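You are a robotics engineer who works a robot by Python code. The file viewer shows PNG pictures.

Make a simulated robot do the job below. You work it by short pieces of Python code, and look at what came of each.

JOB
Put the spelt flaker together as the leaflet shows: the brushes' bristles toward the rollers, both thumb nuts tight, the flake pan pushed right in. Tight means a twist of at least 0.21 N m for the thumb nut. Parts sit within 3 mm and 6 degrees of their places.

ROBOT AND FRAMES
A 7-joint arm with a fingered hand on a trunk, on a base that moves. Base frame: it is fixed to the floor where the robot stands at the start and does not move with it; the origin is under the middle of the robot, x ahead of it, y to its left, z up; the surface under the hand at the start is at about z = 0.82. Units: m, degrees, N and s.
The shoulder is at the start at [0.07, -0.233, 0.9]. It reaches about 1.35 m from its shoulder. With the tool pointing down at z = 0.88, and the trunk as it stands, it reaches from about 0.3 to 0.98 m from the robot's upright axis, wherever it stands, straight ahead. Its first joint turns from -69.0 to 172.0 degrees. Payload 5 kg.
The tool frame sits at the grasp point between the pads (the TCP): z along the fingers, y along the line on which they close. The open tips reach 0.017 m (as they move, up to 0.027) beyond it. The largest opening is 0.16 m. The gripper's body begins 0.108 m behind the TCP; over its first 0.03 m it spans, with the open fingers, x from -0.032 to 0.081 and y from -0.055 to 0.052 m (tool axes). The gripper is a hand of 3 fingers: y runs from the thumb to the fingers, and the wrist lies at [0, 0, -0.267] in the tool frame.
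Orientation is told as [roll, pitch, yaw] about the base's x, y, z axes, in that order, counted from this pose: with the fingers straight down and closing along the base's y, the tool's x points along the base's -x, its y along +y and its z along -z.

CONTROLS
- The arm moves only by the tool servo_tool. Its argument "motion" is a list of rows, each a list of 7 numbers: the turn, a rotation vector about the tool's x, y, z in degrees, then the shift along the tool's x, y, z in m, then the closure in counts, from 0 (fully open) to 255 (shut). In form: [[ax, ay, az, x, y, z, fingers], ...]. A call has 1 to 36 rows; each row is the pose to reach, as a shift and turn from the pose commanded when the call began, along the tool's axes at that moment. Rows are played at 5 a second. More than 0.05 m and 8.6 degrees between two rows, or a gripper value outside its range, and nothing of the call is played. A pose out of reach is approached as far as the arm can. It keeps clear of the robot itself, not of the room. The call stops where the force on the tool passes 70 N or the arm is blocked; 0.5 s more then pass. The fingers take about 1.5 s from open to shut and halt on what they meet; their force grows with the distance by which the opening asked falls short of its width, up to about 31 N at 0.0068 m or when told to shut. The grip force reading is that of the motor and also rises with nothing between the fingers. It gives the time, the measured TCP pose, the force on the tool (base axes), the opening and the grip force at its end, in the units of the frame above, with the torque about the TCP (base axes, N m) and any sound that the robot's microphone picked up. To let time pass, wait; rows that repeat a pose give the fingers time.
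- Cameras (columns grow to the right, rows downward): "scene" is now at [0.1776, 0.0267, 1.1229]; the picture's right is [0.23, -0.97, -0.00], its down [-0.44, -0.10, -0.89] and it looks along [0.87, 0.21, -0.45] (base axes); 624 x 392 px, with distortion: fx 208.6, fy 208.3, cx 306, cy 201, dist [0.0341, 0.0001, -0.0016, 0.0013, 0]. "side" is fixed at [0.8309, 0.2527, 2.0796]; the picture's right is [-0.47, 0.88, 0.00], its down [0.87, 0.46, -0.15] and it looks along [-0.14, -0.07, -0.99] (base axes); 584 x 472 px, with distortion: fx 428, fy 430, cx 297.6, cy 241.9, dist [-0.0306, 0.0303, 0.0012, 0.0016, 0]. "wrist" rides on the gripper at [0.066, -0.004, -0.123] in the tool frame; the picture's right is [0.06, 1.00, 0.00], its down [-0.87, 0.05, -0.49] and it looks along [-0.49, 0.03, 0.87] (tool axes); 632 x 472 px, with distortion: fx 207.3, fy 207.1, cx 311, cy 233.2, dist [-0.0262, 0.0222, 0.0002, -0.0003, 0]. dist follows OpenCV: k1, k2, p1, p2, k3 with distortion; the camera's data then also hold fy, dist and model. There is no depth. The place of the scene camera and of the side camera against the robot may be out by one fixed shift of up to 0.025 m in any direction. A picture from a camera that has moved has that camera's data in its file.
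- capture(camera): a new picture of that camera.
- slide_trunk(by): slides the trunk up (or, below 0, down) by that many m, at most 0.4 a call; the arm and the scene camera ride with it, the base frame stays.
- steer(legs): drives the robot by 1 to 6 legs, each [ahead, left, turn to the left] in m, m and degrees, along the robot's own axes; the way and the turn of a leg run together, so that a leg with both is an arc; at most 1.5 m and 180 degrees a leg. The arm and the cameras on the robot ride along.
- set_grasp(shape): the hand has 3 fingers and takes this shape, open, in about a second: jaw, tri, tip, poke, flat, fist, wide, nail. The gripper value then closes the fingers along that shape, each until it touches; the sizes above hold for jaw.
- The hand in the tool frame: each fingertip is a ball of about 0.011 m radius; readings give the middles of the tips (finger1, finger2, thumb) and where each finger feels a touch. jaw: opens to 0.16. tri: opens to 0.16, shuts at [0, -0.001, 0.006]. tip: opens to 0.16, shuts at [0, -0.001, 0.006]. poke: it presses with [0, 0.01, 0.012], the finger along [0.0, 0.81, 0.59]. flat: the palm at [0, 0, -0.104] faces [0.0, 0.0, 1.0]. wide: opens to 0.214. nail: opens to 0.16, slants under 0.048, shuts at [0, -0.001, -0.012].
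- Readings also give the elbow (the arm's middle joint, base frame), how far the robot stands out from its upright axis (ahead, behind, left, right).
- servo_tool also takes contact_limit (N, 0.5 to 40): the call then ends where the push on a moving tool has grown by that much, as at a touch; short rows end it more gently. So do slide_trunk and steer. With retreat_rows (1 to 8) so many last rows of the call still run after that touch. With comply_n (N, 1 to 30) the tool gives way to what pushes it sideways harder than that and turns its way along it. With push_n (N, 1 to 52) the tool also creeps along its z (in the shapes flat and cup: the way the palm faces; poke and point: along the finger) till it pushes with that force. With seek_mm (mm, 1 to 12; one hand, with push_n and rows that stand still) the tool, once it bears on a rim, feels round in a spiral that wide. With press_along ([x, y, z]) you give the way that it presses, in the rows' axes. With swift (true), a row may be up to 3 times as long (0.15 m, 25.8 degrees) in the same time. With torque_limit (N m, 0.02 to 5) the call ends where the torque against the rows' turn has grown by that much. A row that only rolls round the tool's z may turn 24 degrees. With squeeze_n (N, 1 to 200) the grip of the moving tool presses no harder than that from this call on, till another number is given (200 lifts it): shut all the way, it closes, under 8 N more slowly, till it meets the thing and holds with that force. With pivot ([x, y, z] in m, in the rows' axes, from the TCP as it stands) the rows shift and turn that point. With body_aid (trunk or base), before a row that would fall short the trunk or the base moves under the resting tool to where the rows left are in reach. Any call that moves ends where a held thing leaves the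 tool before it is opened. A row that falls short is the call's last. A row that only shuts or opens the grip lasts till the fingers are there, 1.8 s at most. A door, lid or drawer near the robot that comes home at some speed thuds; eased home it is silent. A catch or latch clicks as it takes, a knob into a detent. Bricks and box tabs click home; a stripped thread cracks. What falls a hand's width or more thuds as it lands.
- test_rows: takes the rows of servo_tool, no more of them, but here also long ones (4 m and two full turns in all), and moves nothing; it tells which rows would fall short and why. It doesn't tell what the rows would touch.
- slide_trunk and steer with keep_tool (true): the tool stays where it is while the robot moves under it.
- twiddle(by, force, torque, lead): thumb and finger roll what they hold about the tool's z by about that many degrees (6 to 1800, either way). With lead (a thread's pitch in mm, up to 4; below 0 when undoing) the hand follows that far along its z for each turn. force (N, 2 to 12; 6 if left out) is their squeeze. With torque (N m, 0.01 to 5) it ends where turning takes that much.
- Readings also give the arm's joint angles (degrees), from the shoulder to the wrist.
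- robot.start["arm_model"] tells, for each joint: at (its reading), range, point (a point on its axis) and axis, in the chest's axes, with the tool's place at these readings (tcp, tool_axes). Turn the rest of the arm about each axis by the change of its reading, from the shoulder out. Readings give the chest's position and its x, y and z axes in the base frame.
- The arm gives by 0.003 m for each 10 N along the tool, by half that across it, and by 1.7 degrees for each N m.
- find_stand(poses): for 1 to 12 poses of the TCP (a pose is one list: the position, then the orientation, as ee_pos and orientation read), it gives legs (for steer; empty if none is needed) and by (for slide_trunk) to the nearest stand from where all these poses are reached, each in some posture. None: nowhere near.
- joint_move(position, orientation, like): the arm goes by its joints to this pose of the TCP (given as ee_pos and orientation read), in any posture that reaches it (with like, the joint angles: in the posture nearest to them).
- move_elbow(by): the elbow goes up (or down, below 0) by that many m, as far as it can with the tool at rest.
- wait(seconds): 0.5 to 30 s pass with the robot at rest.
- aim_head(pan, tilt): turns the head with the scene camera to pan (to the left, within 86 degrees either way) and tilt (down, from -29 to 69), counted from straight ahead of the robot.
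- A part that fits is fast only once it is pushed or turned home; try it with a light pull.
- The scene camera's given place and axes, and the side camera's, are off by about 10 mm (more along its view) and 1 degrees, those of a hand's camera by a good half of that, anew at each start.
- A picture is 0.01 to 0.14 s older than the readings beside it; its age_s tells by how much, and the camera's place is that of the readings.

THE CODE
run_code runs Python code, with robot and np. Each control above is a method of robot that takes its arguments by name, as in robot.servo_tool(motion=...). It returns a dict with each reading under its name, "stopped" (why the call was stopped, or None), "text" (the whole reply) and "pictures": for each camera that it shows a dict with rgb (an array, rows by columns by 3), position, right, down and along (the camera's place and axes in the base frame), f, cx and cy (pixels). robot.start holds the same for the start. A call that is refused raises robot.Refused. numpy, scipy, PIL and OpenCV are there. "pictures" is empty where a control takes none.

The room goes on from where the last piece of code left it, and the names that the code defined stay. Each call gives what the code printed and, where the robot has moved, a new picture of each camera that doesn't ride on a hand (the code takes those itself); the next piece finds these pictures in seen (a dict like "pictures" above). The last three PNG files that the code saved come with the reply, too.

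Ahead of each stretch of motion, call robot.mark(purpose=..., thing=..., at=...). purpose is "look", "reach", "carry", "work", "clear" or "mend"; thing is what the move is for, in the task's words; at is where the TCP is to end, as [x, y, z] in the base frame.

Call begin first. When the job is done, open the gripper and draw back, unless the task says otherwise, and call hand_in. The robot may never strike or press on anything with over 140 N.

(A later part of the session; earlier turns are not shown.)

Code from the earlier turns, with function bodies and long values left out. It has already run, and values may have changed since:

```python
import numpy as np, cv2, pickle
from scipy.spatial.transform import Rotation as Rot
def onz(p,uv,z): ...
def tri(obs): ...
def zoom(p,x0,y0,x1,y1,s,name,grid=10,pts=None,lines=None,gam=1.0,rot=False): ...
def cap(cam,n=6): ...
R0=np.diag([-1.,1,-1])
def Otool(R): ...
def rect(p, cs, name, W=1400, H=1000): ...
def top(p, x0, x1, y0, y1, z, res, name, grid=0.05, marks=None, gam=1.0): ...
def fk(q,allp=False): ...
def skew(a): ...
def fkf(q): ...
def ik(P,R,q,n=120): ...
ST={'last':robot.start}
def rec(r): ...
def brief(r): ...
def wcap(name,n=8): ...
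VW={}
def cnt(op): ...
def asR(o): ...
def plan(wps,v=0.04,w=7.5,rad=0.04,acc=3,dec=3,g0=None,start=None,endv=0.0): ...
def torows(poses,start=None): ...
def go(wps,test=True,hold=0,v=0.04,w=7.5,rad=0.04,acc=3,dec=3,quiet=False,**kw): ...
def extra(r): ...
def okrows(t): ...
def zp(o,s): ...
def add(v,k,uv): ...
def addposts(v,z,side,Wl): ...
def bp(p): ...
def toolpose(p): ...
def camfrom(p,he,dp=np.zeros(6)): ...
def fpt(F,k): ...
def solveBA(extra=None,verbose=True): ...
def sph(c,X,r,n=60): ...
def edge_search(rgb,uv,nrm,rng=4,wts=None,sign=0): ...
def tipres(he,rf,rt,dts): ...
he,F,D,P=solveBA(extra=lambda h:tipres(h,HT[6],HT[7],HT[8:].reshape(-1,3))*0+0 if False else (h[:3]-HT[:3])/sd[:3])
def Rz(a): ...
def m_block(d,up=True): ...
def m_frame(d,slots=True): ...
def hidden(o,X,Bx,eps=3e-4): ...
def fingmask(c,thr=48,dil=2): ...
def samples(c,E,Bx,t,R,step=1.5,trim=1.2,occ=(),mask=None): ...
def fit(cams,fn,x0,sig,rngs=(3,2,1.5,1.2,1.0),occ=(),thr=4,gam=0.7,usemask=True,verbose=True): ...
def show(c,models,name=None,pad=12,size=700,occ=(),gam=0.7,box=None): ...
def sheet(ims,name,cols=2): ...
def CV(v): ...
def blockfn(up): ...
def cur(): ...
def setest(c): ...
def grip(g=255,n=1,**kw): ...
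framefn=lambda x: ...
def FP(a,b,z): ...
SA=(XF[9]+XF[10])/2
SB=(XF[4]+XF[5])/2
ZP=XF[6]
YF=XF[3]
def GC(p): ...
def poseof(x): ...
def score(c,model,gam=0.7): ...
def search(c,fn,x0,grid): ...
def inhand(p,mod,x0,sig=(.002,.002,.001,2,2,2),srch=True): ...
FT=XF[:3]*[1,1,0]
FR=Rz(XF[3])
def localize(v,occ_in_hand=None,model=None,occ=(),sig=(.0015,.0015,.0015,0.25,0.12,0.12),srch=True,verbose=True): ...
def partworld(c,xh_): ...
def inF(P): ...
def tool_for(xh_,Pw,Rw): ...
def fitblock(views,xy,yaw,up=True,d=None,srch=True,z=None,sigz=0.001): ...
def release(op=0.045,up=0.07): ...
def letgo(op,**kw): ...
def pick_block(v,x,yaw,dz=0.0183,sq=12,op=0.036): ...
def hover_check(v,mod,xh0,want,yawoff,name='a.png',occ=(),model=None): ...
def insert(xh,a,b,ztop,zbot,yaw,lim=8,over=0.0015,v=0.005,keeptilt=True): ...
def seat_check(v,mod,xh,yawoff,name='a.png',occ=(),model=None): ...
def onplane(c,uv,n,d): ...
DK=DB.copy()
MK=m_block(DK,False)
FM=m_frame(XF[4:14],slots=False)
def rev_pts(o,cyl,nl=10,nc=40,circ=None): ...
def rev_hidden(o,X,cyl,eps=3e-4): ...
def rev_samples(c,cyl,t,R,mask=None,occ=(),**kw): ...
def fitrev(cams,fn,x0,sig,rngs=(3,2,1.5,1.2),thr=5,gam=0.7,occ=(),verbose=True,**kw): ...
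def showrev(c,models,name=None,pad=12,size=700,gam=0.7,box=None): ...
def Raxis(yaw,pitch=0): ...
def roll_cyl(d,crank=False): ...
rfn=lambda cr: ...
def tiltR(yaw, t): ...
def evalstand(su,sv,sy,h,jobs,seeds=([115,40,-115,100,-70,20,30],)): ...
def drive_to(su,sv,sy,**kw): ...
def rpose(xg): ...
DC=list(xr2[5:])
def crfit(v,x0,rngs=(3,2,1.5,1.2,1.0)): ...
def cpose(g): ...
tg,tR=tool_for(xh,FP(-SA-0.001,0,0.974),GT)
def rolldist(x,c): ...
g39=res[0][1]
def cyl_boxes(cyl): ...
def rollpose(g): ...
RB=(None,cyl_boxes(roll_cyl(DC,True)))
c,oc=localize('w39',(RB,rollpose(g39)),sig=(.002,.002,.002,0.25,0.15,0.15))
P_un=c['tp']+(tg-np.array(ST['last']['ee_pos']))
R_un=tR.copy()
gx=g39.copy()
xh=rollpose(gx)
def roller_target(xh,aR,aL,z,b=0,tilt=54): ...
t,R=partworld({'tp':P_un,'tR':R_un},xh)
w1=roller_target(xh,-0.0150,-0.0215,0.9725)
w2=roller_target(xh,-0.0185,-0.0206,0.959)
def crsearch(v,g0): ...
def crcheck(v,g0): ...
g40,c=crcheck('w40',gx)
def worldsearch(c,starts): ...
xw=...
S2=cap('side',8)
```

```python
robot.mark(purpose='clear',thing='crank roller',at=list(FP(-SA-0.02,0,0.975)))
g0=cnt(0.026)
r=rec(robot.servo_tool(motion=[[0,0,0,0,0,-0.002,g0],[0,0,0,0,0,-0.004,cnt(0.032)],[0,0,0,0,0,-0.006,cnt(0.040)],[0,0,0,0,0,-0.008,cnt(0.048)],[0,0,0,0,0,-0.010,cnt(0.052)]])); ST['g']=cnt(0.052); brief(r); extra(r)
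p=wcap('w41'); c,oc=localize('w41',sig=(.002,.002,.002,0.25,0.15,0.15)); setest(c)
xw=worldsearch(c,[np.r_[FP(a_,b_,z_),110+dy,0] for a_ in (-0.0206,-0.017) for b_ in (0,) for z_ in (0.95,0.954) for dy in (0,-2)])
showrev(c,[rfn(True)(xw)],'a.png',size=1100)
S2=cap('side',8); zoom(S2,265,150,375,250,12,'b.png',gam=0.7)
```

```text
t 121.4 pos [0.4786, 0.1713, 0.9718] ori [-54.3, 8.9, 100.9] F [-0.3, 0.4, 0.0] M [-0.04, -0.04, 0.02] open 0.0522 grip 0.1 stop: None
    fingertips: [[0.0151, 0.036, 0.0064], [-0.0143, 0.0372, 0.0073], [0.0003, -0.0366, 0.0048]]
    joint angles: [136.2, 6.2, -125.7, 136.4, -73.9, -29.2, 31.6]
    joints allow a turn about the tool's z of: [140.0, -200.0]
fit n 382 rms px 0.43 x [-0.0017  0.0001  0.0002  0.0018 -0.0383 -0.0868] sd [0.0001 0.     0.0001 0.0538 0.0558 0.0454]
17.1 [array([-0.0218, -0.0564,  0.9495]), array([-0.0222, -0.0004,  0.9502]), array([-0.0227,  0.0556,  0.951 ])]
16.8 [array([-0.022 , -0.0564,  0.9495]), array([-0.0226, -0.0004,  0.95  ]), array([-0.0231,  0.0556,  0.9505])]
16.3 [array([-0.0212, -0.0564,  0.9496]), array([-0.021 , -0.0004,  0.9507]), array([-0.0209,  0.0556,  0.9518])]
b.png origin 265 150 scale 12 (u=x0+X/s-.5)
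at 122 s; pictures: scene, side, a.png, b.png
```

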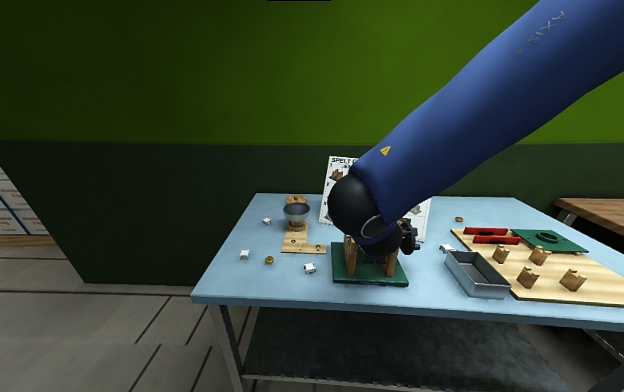

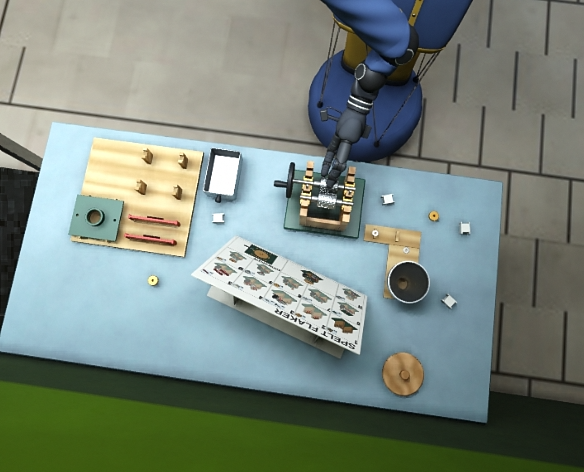

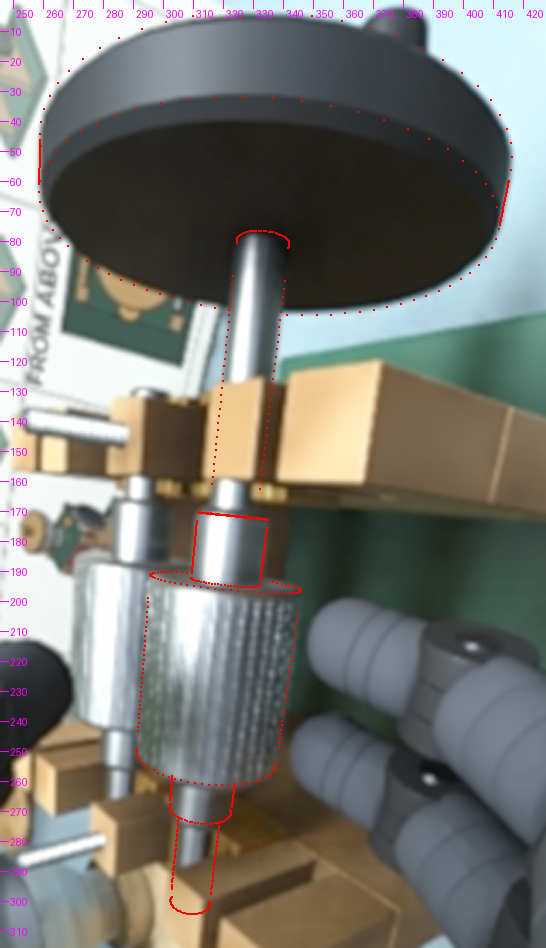

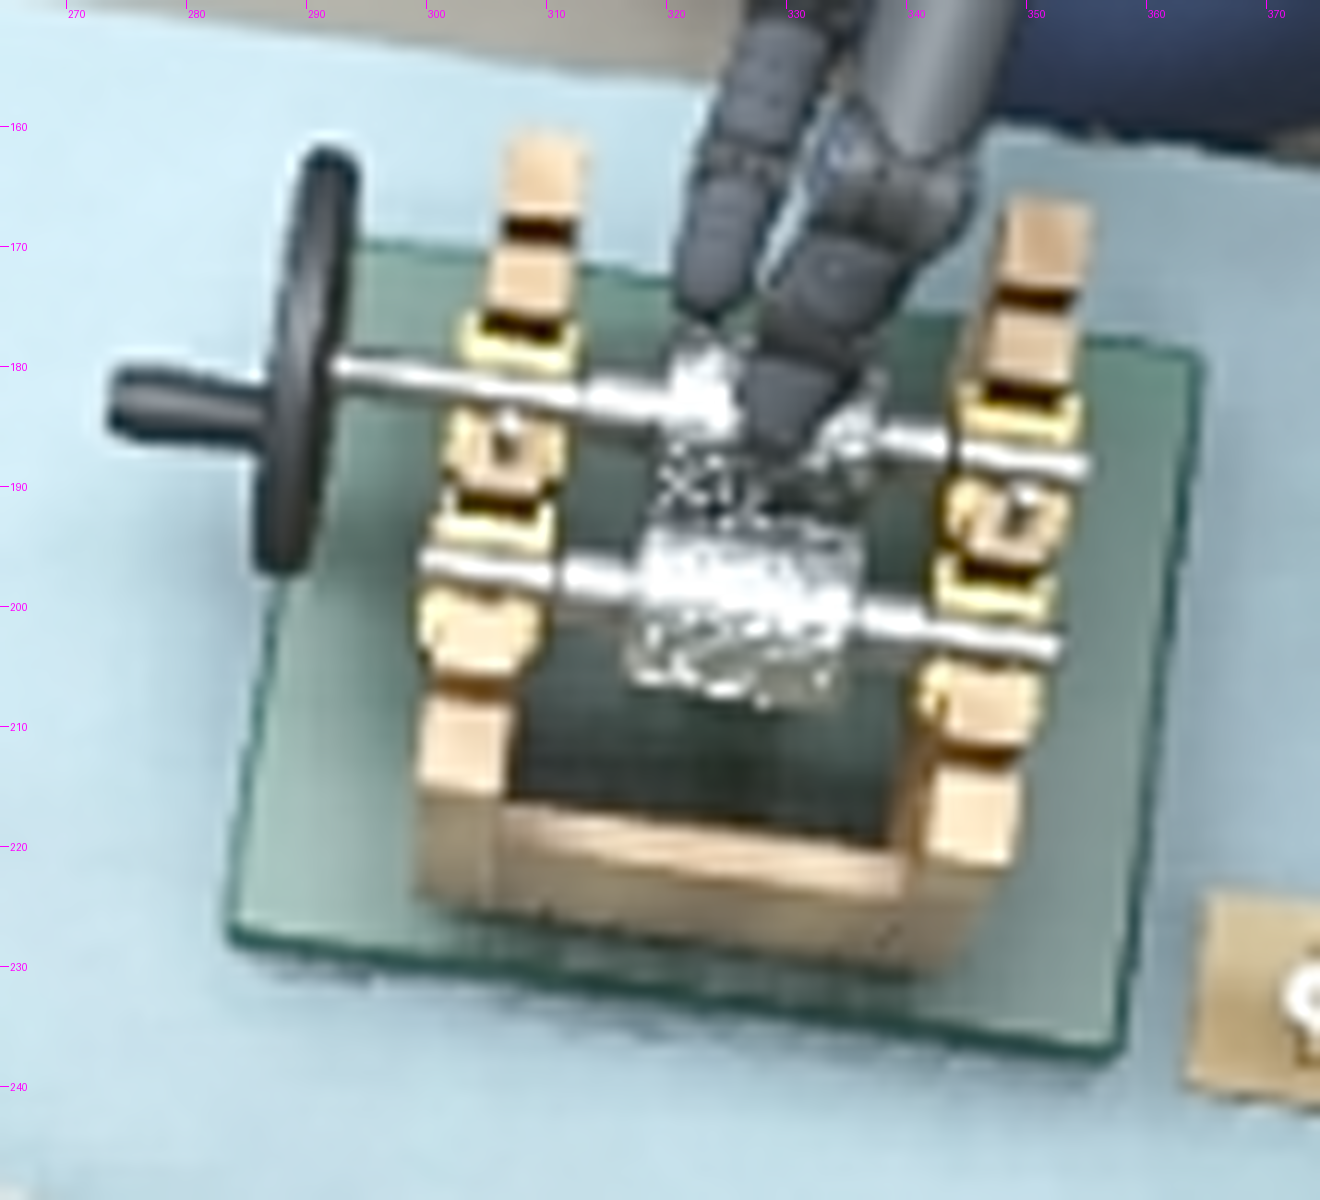

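```python
xk1,ik1=fitblock(['w22','w27','w0','w3'],[0.705,-0.075],120,False,DK)
sheet(ik1,'a.png',4)
sheet([zoom(VW['w0'],280,25,380,190,5,None,gam=0.7),zoom(VW['w27'],250,260,410,350,5,None,gam=0.7)],'b.png')
sheet([zoom(VW['w3'],20,0,160,200,4,None,gam=0.7),zoom(VW['w2'],30,0,180,140,5,None,gam=0.7)],'c.png')
```

```text
fit n 388 rms px 0.44 x [  0.7013  -0.0734   0.8219 120.1324] sd [0.0001 0.0001 0.0001 0.1331]
None origin 280 25 scale 5 (u=x0+X/s-.5)
None origin 250 260 scale 5 (u=x0+X/s-.5)
None origin 20 0 scale 4 (u=x0+X/s-.5)
None origin 30 0 scale 5 (u=x0+X/s-.5)
at 122 s; pictures: a.png, b.png, c.png
```

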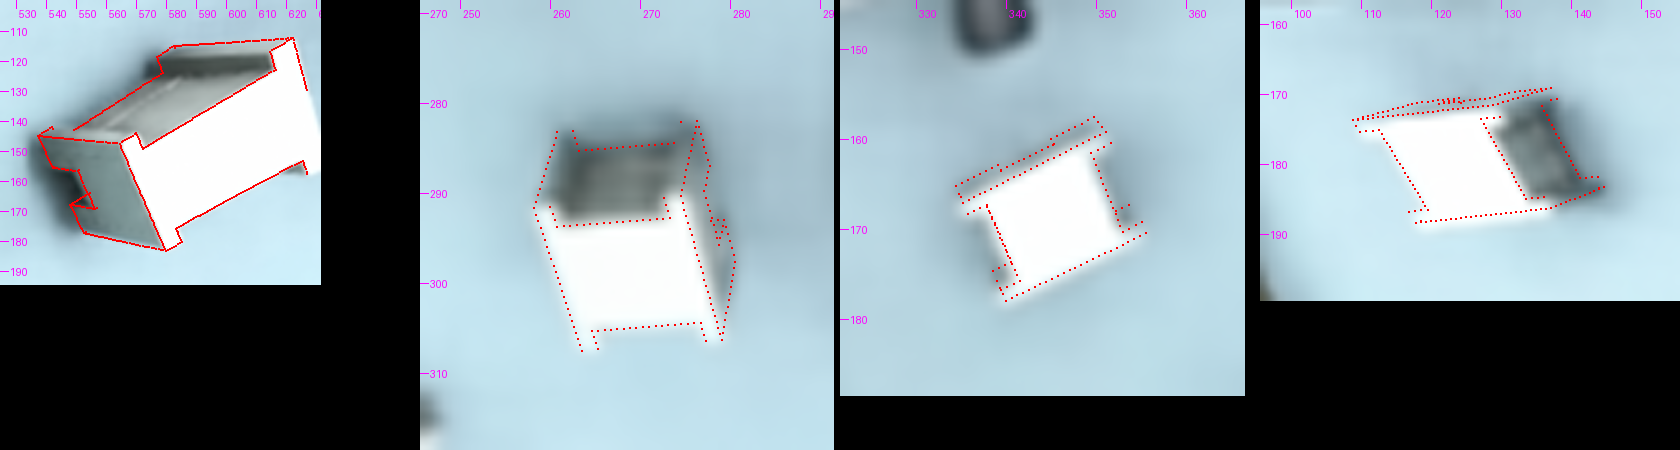

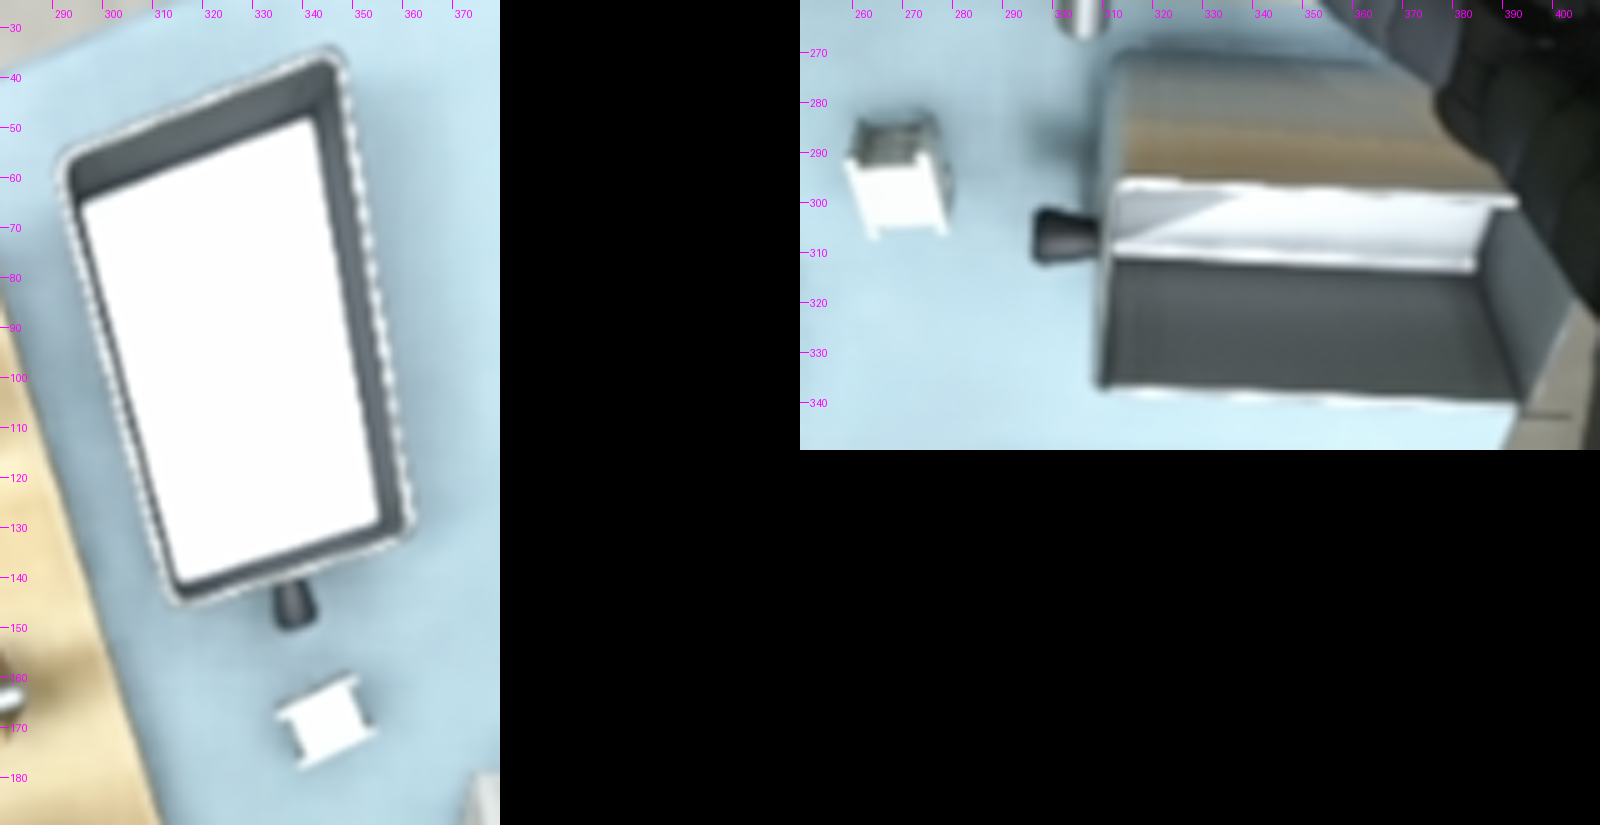

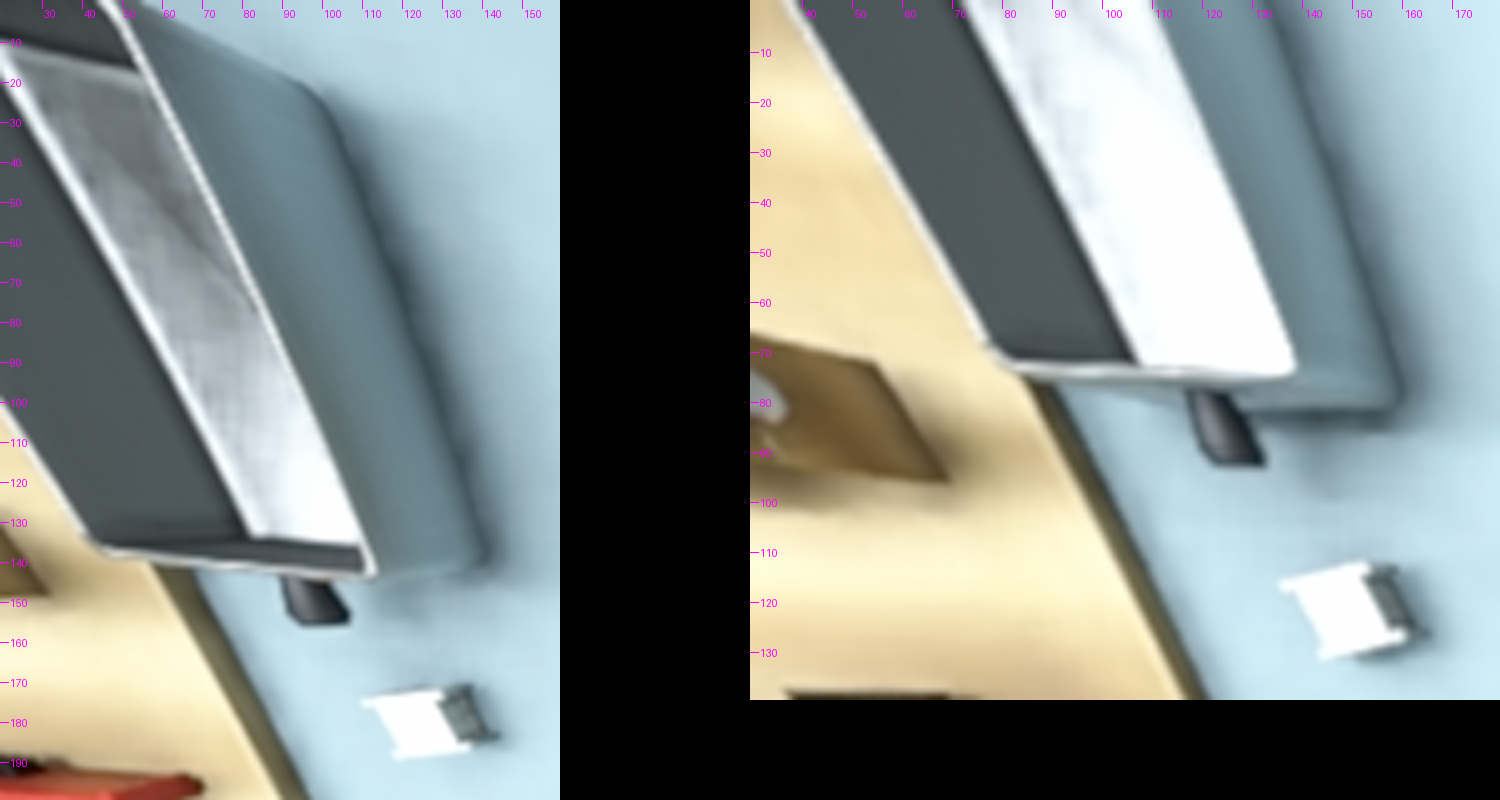

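```python
kn=tri([(CV('w0'),(339,148.8)),(CV('w27'),(296.3,306.3)),(CV('w3'),(99.5,155.2)),(CV('w2'),(126.7,92.3))]); print('knob end',kn)
cFL=tri([(CV('w0'),(361.5,131)),(CV('w27'),(309.5,336.5)),(CV('w3'),(112.5,142.8)),(CV('w2'),(138.2,74))]); cFR=tri([(CV('w0'),(314.5,145)),(CV('w27'),(311.5,295.5)),(CV('w3'),(44,137))]); cNL=tri([(CV('w0'),(346.5,33.5)),(CV('w27'),(394.5,340.8))])
print(cFL,cFR,cNL,onz(CV('w0'),[[291.5,55.5]],cFL[0][2]))
g=GC(VW['w22']); print('open .041 thumb',onplane(g,[[233,230],[150,265]],np.array([1.,0,0]),-0.0125),'finger',onplane(g,[[399,212],[463,253]],np.array([1.,0,0]),-0.0265))
g=GC(VW['w15']); print('open .022 thumb',onplane(g,[[249,228.5],[168,262]],np.array([1.,0,0]),-0.0125),'finger',onplane(g,[[380,209],[444,248]],np.array([1.,0,0]),-0.0265))
print('knob in cap axes (x along flange, y along groove):',Rz(xk1[3]).T@(kn[0]-xk1[:3]), 'rim',Rz(xk1[3]).T@(cFL[0]-xk1[:3]),Rz(xk1[3]).T@(cFR[0]-xk1[:3]))
```

```text
knob end (array([ 0.663 , -0.0926,  0.8553]), [array([0.2, 0.6]), array([-0.5, -0.1]), array([ 0.2, -0.7]), array([-0.6, -0.7])])
(array([ 0.6283, -0.0598,  0.8735]), [array([0.1, 0. ]), array([-0.9, -0.3]), array([0.3, 0. ]), array([-0.9, -1.3])]) (array([ 0.6576, -0.1396,  0.8732]), [array([0.2, 0.9]), array([0.4, 0.1]), array([-0.3, -0.9])]) (array([ 0.5056, -0.1041,  0.875 ]), [array([0.1, 0.3]), array([ 0.2, -0. ])]) [[ 0.5335 -0.183   0.8735]]
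open .041 thumb [[-0.0125 -0.0408  0.0208]
 [-0.0125 -0.0639  0.0534]] finger [[-0.0265  0.0497  0.0146]
 [-0.0265  0.0616  0.0525]]
open .022 thumb [[-0.0125 -0.0328  0.0181]
 [-0.0125 -0.0581  0.0509]] finger [[-0.0265  0.0398  0.012 ]
 [-0.0265  0.0556  0.0496]]
knob in cap axes (x along flange, y along groove): [0.0026 0.0427 0.0334] rim [0.0485 0.0563 0.0516] [-0.0353  0.071   0.0513]
at 122 s; pictures: none, as the robot has not moved
```

```python
p0,Rc=cur()
Rk=Rz(xk1[3]); yk=xk1[3]-180
pre=xk1[:3]*[1,1,0]+Rk@np.array([0,-0.004,0])+[0,0,0.885]
wp=[(p0-Rc[:,2]*0.025+[0,0,0.055],Rc),(FP(-0.01,-0.10,1.075),tiltR(60,20),cnt(0.04)),([0.67,-0.085,1.0],-40,cnt(0.03)),(pre+[0,0,0.04],yk),(pre,yk)]
robot.mark(purpose='reach',thing='first white cap',at=[xk1[0],xk1[1],0.841])
r=go(wp,v=0.04,w=7.5)
if r:
    p=wcap('w42'); xk1,ik1=fitblock(['w42'],xk1[:2],xk1[3],False,DK); sheet(ik1+[zoom(p,160,120,460,340,3,None,gam=0.7)],'a.png')
    S2=cap('side',8); zoom(S2,265,150,375,250,12,'b.png',gam=0.7)
```

```text
t 128.4 pos [0.7029, -0.07, 0.8871] ori [0.3, -0.4, -59.7] F [-0.4, -0.5, 0.0] M [-0.01, 0.01, -0.01] open 0.0307 grip 0.0 stop: None
    fingertips: [[0.0156, 0.0261, 0.0059], [-0.0152, 0.0261, 0.0057], [0.0002, -0.027, 0.0062]]
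    joint angles: [119.4, 33.9, -126.3, 85.4, -73.1, 24.6, 117.7]
    joints allow a turn about the tool's z of: [50.0, -290.0]
fit n 111 rms px 0.22 x [  0.701   -0.0735   0.8215 120.0197] sd [0.0001 0.0002 0.0006 0.2731]
None origin 160 120 scale 3 (u=x0+X/s-.5)
b.png origin 265 150 scale 12 (u=x0+X/s-.5)
at 128 s; pictures: scene, side, a.png, b.png
```

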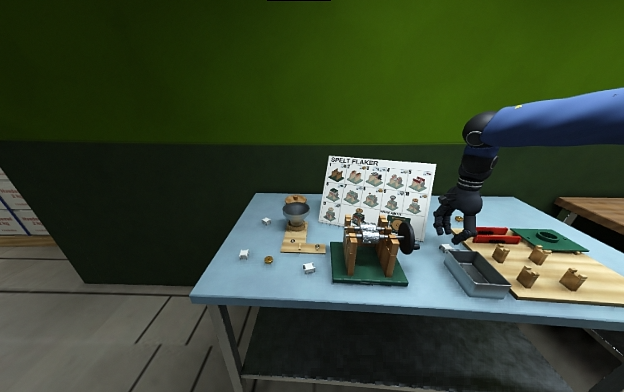

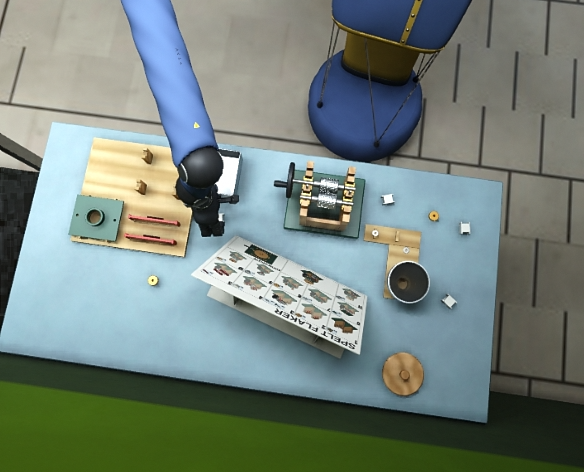

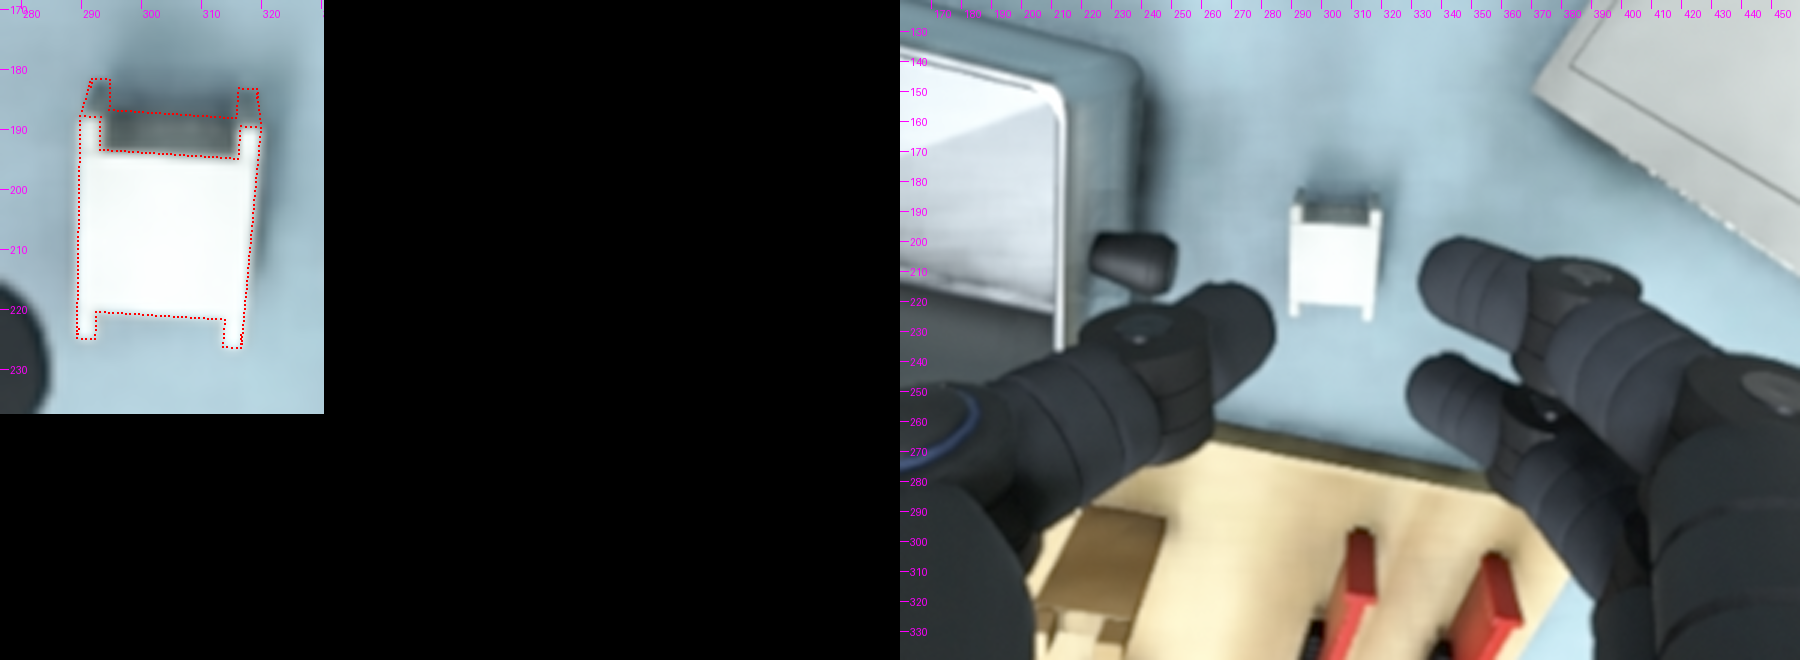

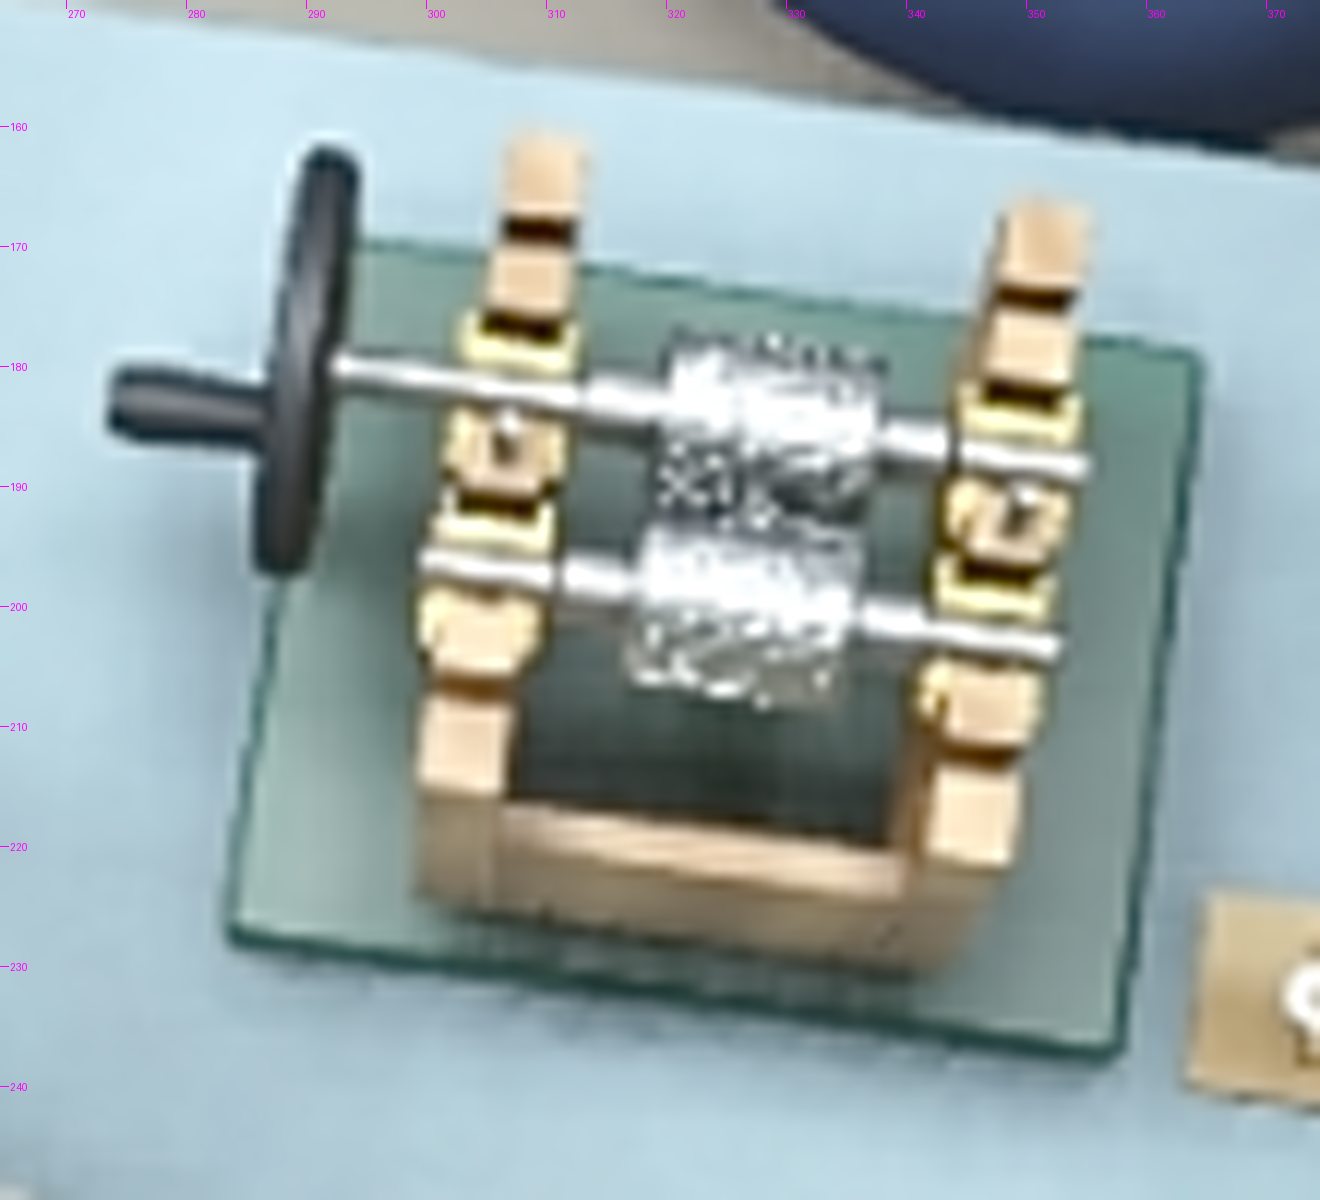

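```python
setest(CV('w42')); Rk=Rz(xk1[3]); yk=xk1[3]-180; K=lambda y,z:xk1[:3]+Rk@np.array([0,y,z])
r=go([(K(-0.003,0.045),yk),(K(-0.003,0.030),yk)],v=0.012,acc=1,dec=2)
r=go([(K(-0.0145,0.0295),yk),(K(-0.0100,0.027),yk),(K(-0.0097,0.0205),yk)],v=0.004,acc=1,dec=1,rad=0.001)
p=wcap('w43'); xk1b,ik1=fitblock(['w43'],K(-0.0095,0)[:2],xk1[3],False,DK); c=CV('w43'); print('cap in tool',c['tR'].T@(xk1b[:3]-c['tp']))
sheet(ik1+[zoom(p,160,120,460,340,3,None,gam=0.7)],'a.png')
```

```text
t 129.4 pos [0.7055, -0.0731, 0.8528] ori [0.1, 0.1, -59.7] F [1.5, -0.9, 1.7] M [-0.1, 0.08, 0.03] open 0.0306 grip 0.0 stop: None
    fingertips: [[0.0156, 0.0261, 0.0059], [-0.0152, 0.0261, 0.0057], [0.0002, -0.027, 0.0062]]
    touch: [-, -, [0.003, -0.0467, -0.0093]]
    joint angles: [116.7, 34.4, -126.0, 85.1, -71.7, 23.2, 117.7]
    joints allow a turn about the tool's z of: [50.0, -290.0]
t 131.0 pos [0.7092, -0.0674, 0.8401] ori [-0.1, 0.3, -60.1] F [-0.4, 0.4, 1.2] M [-0.02, 0.03, 0.02] open 0.0304 grip 0.1 stop: None
    fingertips: [[0.0156, 0.0261, 0.0059], [-0.0152, 0.0261, 0.0057], [0.0002, -0.027, 0.0062]]
    touch: [-, -, [0.0021, -0.0564, -0.0215]]
    joint angles: [116.0, 33.6, -126.8, 84.4, -70.5, 23.4, 118.5]
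    joints allow a turn about the tool's z of: [50.0, -290.0]
fit n 120 rms px 0.22 x [  0.7108  -0.0672   0.8213 119.6847] sd [0.0001 0.0002 0.0003 0.2305]
cap in tool [-0.0011  0.001   0.0188]
None origin 160 120 scale 3 (u=x0+X/s-.5)
at 131 s; pictures: scene, side, a.png
```

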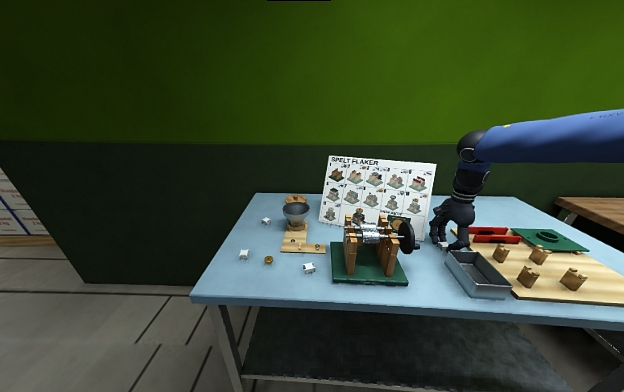

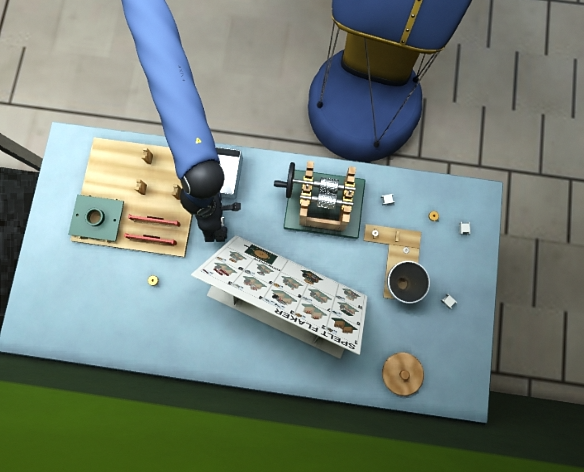

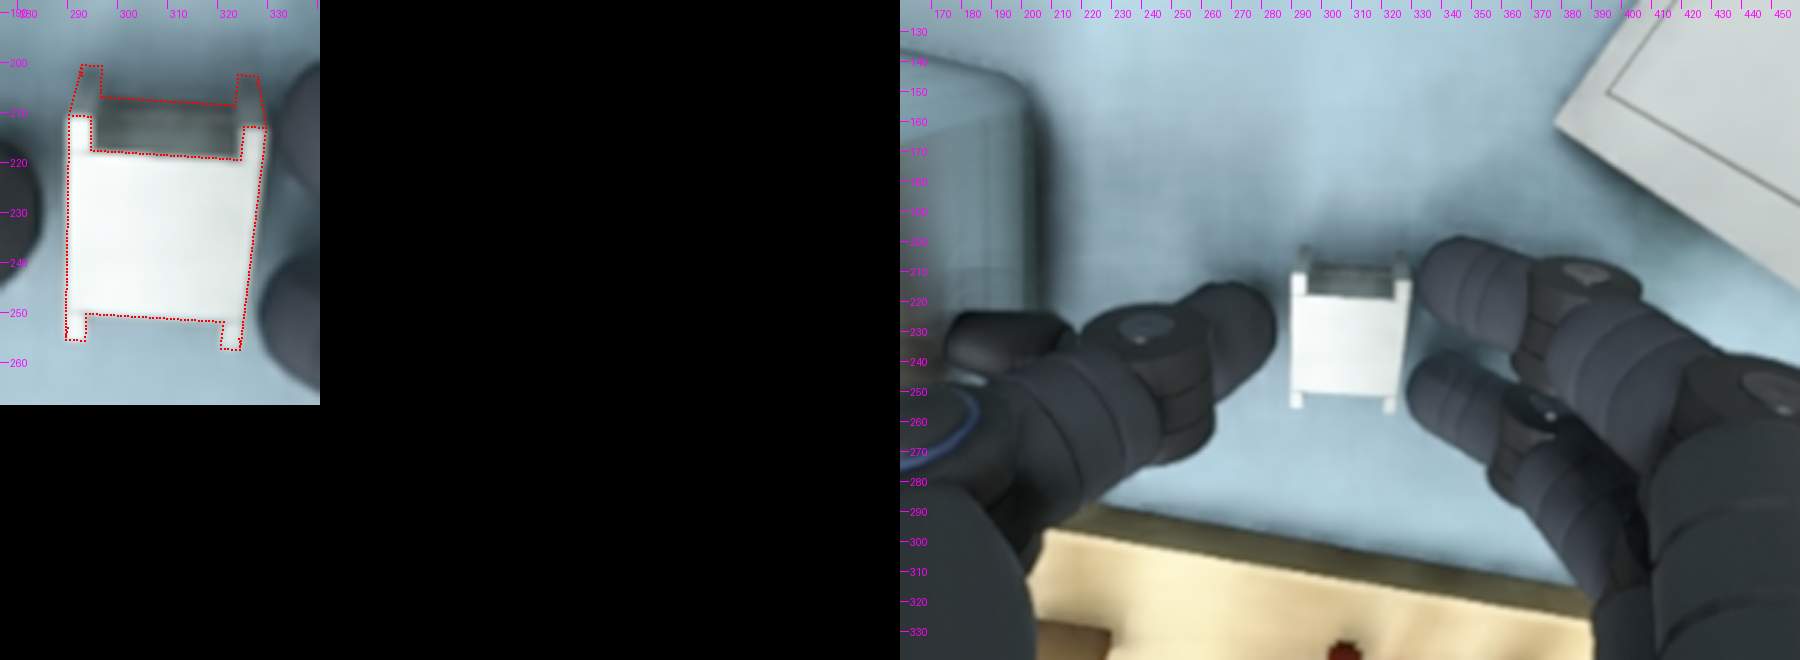

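```python
r=rec(robot.servo_tool(motion=[[0,0,0,-0.0008,0.001,-0.0013,cnt(0.03)]]+[[0,0,0,-0.0008,0.001,-0.0013,255]]*4,squeeze_n=10)); ST['g']=255; brief(r); extra(r)
p=wcap('w44'); xh,im=inhand(p,MK,[0,-0.0005,-0.02,0,0,0],sig=(.001,.001,.0007,1,.5,.5)); im.save('b.png')
assert ST['last']['grip_force']>7
ZK=ZP-0.018
robot.mark(purpose='carry',thing='white cap to the right rear slot',at=list(FP(SA,-SB,ZK+0.024)))
p0,Rc=cur(); tg,tR=tool_for(xh,FP(SA,-SB,ZP+0.005),Rz(YF))
r=go([(p0+[0.001,-0.003,0.09],Rc),([0.66,-0.03,1.05],-25),(tg+[0,0,0.065],tR),(tg,tR)])
xh,c=hover_check('w45',MK,xh,(SA,-SB),0)
```

```text
t 132.4 pos [0.7101, -0.0662, 0.842] ori [0.0, 0.3, -60.1] F [0.0, -0.4, 0.7] M [0.01, 0.02, -0.01] open 0.0217 grip 10.5 stop: None
    mean force: [-0.03, 0.11, 0.31]
    fingertips: [[0.0145, 0.0207, 0.0058], [-0.0146, 0.0209, 0.0065], [0.0002, -0.0219, 0.0042]]
    touch: [[0.0147, 0.0138, 0.0058], [-0.0148, 0.0135, 0.0058], [0.0, -0.0126, 0.0041]]
    joint angles: [116.0, 33.5, -126.7, 84.1, -70.5, 23.5, 118.4]
    joints allow a turn about the tool's z of: [50.0, -290.0]
fit n 96 rms px 0.24 x [ 0.0009  0.0003 -0.02   -0.0165 -0.1195  0.1891] sd [0.0002 0.0001 0.0004 0.2893 0.4254 0.3249]
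t 136.2 pos [0.555, 0.1335, 0.9942] ori [-0.3, -0.1, 19.8] F [0.3, -0.1, 0.1] M [0.0, 0.01, 0.0] open 0.0216 grip 10.2 stop: None
    fingertips: [[0.0145, 0.0207, 0.0058], [-0.0146, 0.0209, 0.0065], [0.0002, -0.0219, 0.0042]]
    touch: [[0.015, 0.0128, 0.0061], [-0.0154, 0.013, 0.0063], [0.0005, -0.0114, 0.0049]]
    joint angles: [131.4, 21.2, -124.2, 100.2, -66.8, 34.0, 64.9]
    joints allow a turn about the tool's z of: [110.0, -240.0]
fit n 99 rms px 0.35 x [ 0.0006  0.0008 -0.0195  0.088   0.6553  0.1326] sd [0.0002 0.0002 0.0004 0.3238 0.6494 0.3178]
fit n 466 rms px 0.35 x [-0.0007  0.0002  0.0014  0.0752  0.2303  0.0239] sd [0.     0.0001 0.0001 0.0213 0.097  0.0612]
D [ 0.0007 -0.0002 -0.0014 -0.004  -0.0004 -0.0013] part in frame [ 0.0203 -0.0589  0.9732] [ 0.1334  0.0239 -0.0851] want (np.float64(0.020574303723100675), np.float64(-0.056227428340840824))
at 136 s; pictures: scene, side, b.png, a.png
```

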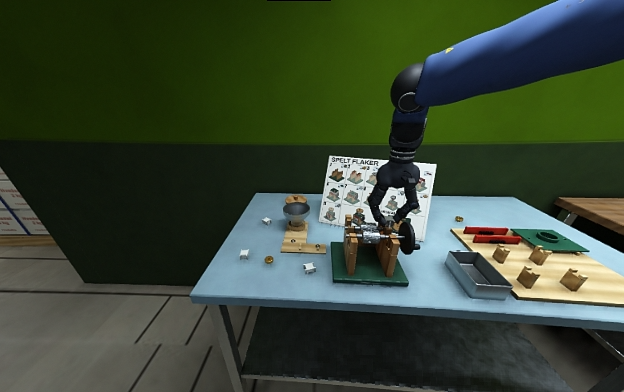

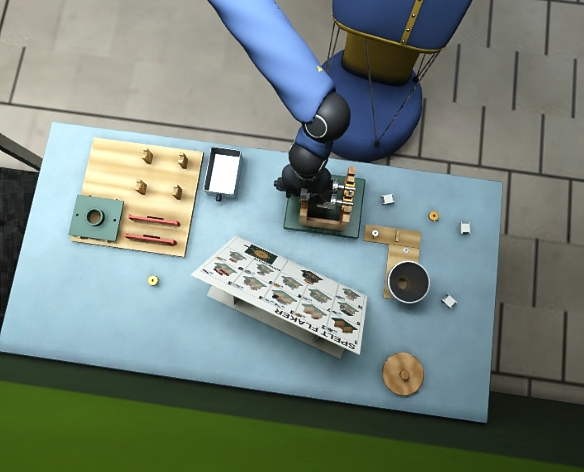

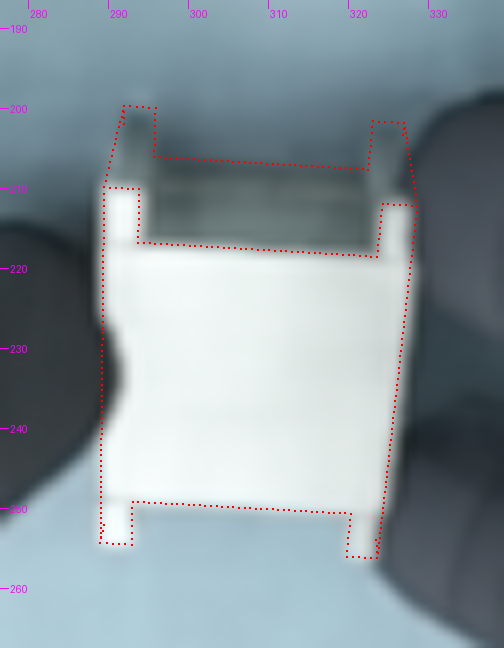

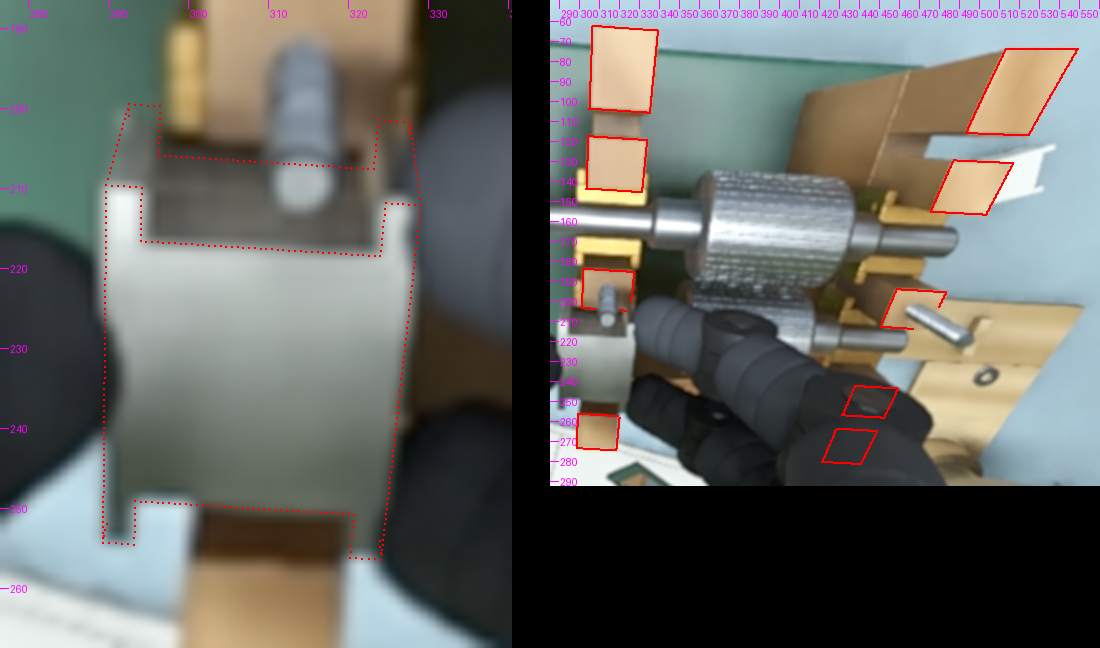

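```python
xh[1]=0.0006; xh[4]=0.2
r=insert(xh,SA,-SB,ZP+0.002,ZK+0.005,YF,lim=5,over=0,v=0.004)
c=seat_check('w46',MK,xh,0)
```

```text
t 137.5 pos [0.5556, 0.1377, 0.9894] ori [0.2, -0.1, 19.9] F [0.2, 0.0, -0.1] M [-0.01, -0.04, 0.0] open 0.0215 grip 9.8 stop: stopped in row 4: the force on the tool changed by as much as was asked; the commanded pose now lies on the row's line, as far along as the tool got
    fingertips: [[0.0145, 0.0207, 0.0058], [-0.0146, 0.0209, 0.0065], [0.0, -0.0225, 0.0057]]
    touch: [[0.0153, 0.0132, 0.0063], [-0.0149, 0.0125, 0.0059], [-0.0002, -0.0125, 0.0048]]
    joint angles: [130.8, 21.4, -123.7, 100.2, -66.6, 33.8, 65.2]
    joints allow a turn about the tool's z of: [110.0, -240.0]
    stopped in row 4: the force on the tool changed by as much as was asked; the commanded pose now lies on the row's line, as far along as the tool got
F in frame [ 0.1879 -0.0684 -0.1   ]
fit n 490 rms px 0.39 x [-0.0007  0.0003  0.0005  0.107   0.0743 -0.0315] sd [0.     0.0001 0.0001 0.0211 0.0841 0.0576]
part in frame [ 0.0211 -0.055   0.97  ] [ 0.4233  0.0829 -0.0859]
None origin 265 165 scale 6 (u=x0+X/s-.5)
at 138 s; pictures: scene, side, a.png
```

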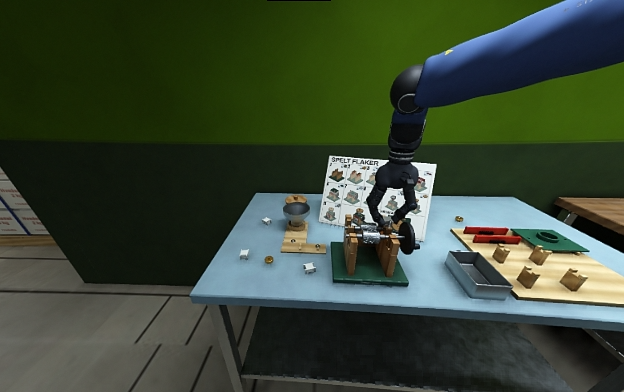

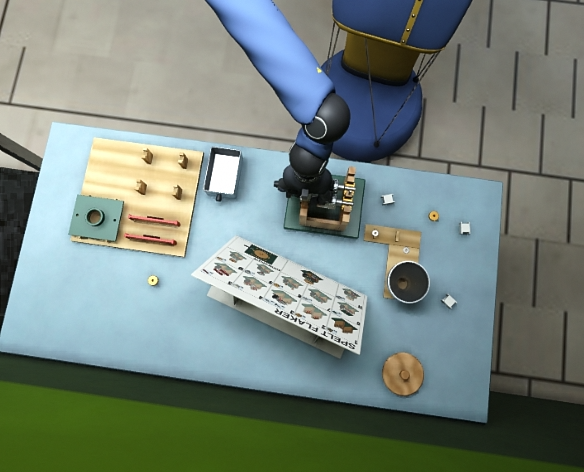

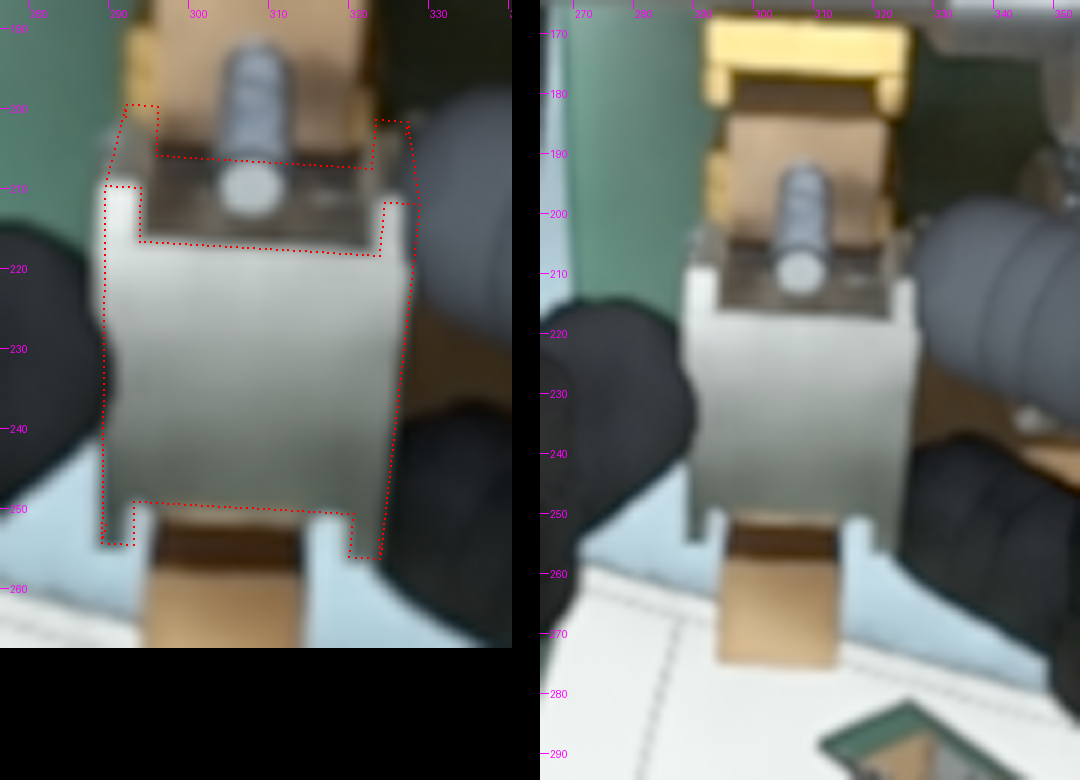

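```python
xh2,im=inhand(VW['w46'],MK,xh,sig=(.001,.001,.0003,1,1,1),srch=False)
t,R=partworld(c,xh2); print(inF(t),np.degrees(Rot.from_matrix(FR.T@R).as_rotvec()))
sheet([im,show(c,[(*FM,FT,FR)],size=900,box=(270,160,350,290),gam=0.55)],'a.png')
```

```text
fit n 89 rms px 0.37 x [ 0.0013  0.0002 -0.0194  0.2653  0.1316 -2.3089] sd [0.0002 0.0002 0.0003 0.2991 0.5581 0.4745]
[ 0.0218 -0.0554  0.97  ] [ 0.3566 -2.3587  0.0866]
at 138 s; pictures: a.png
```

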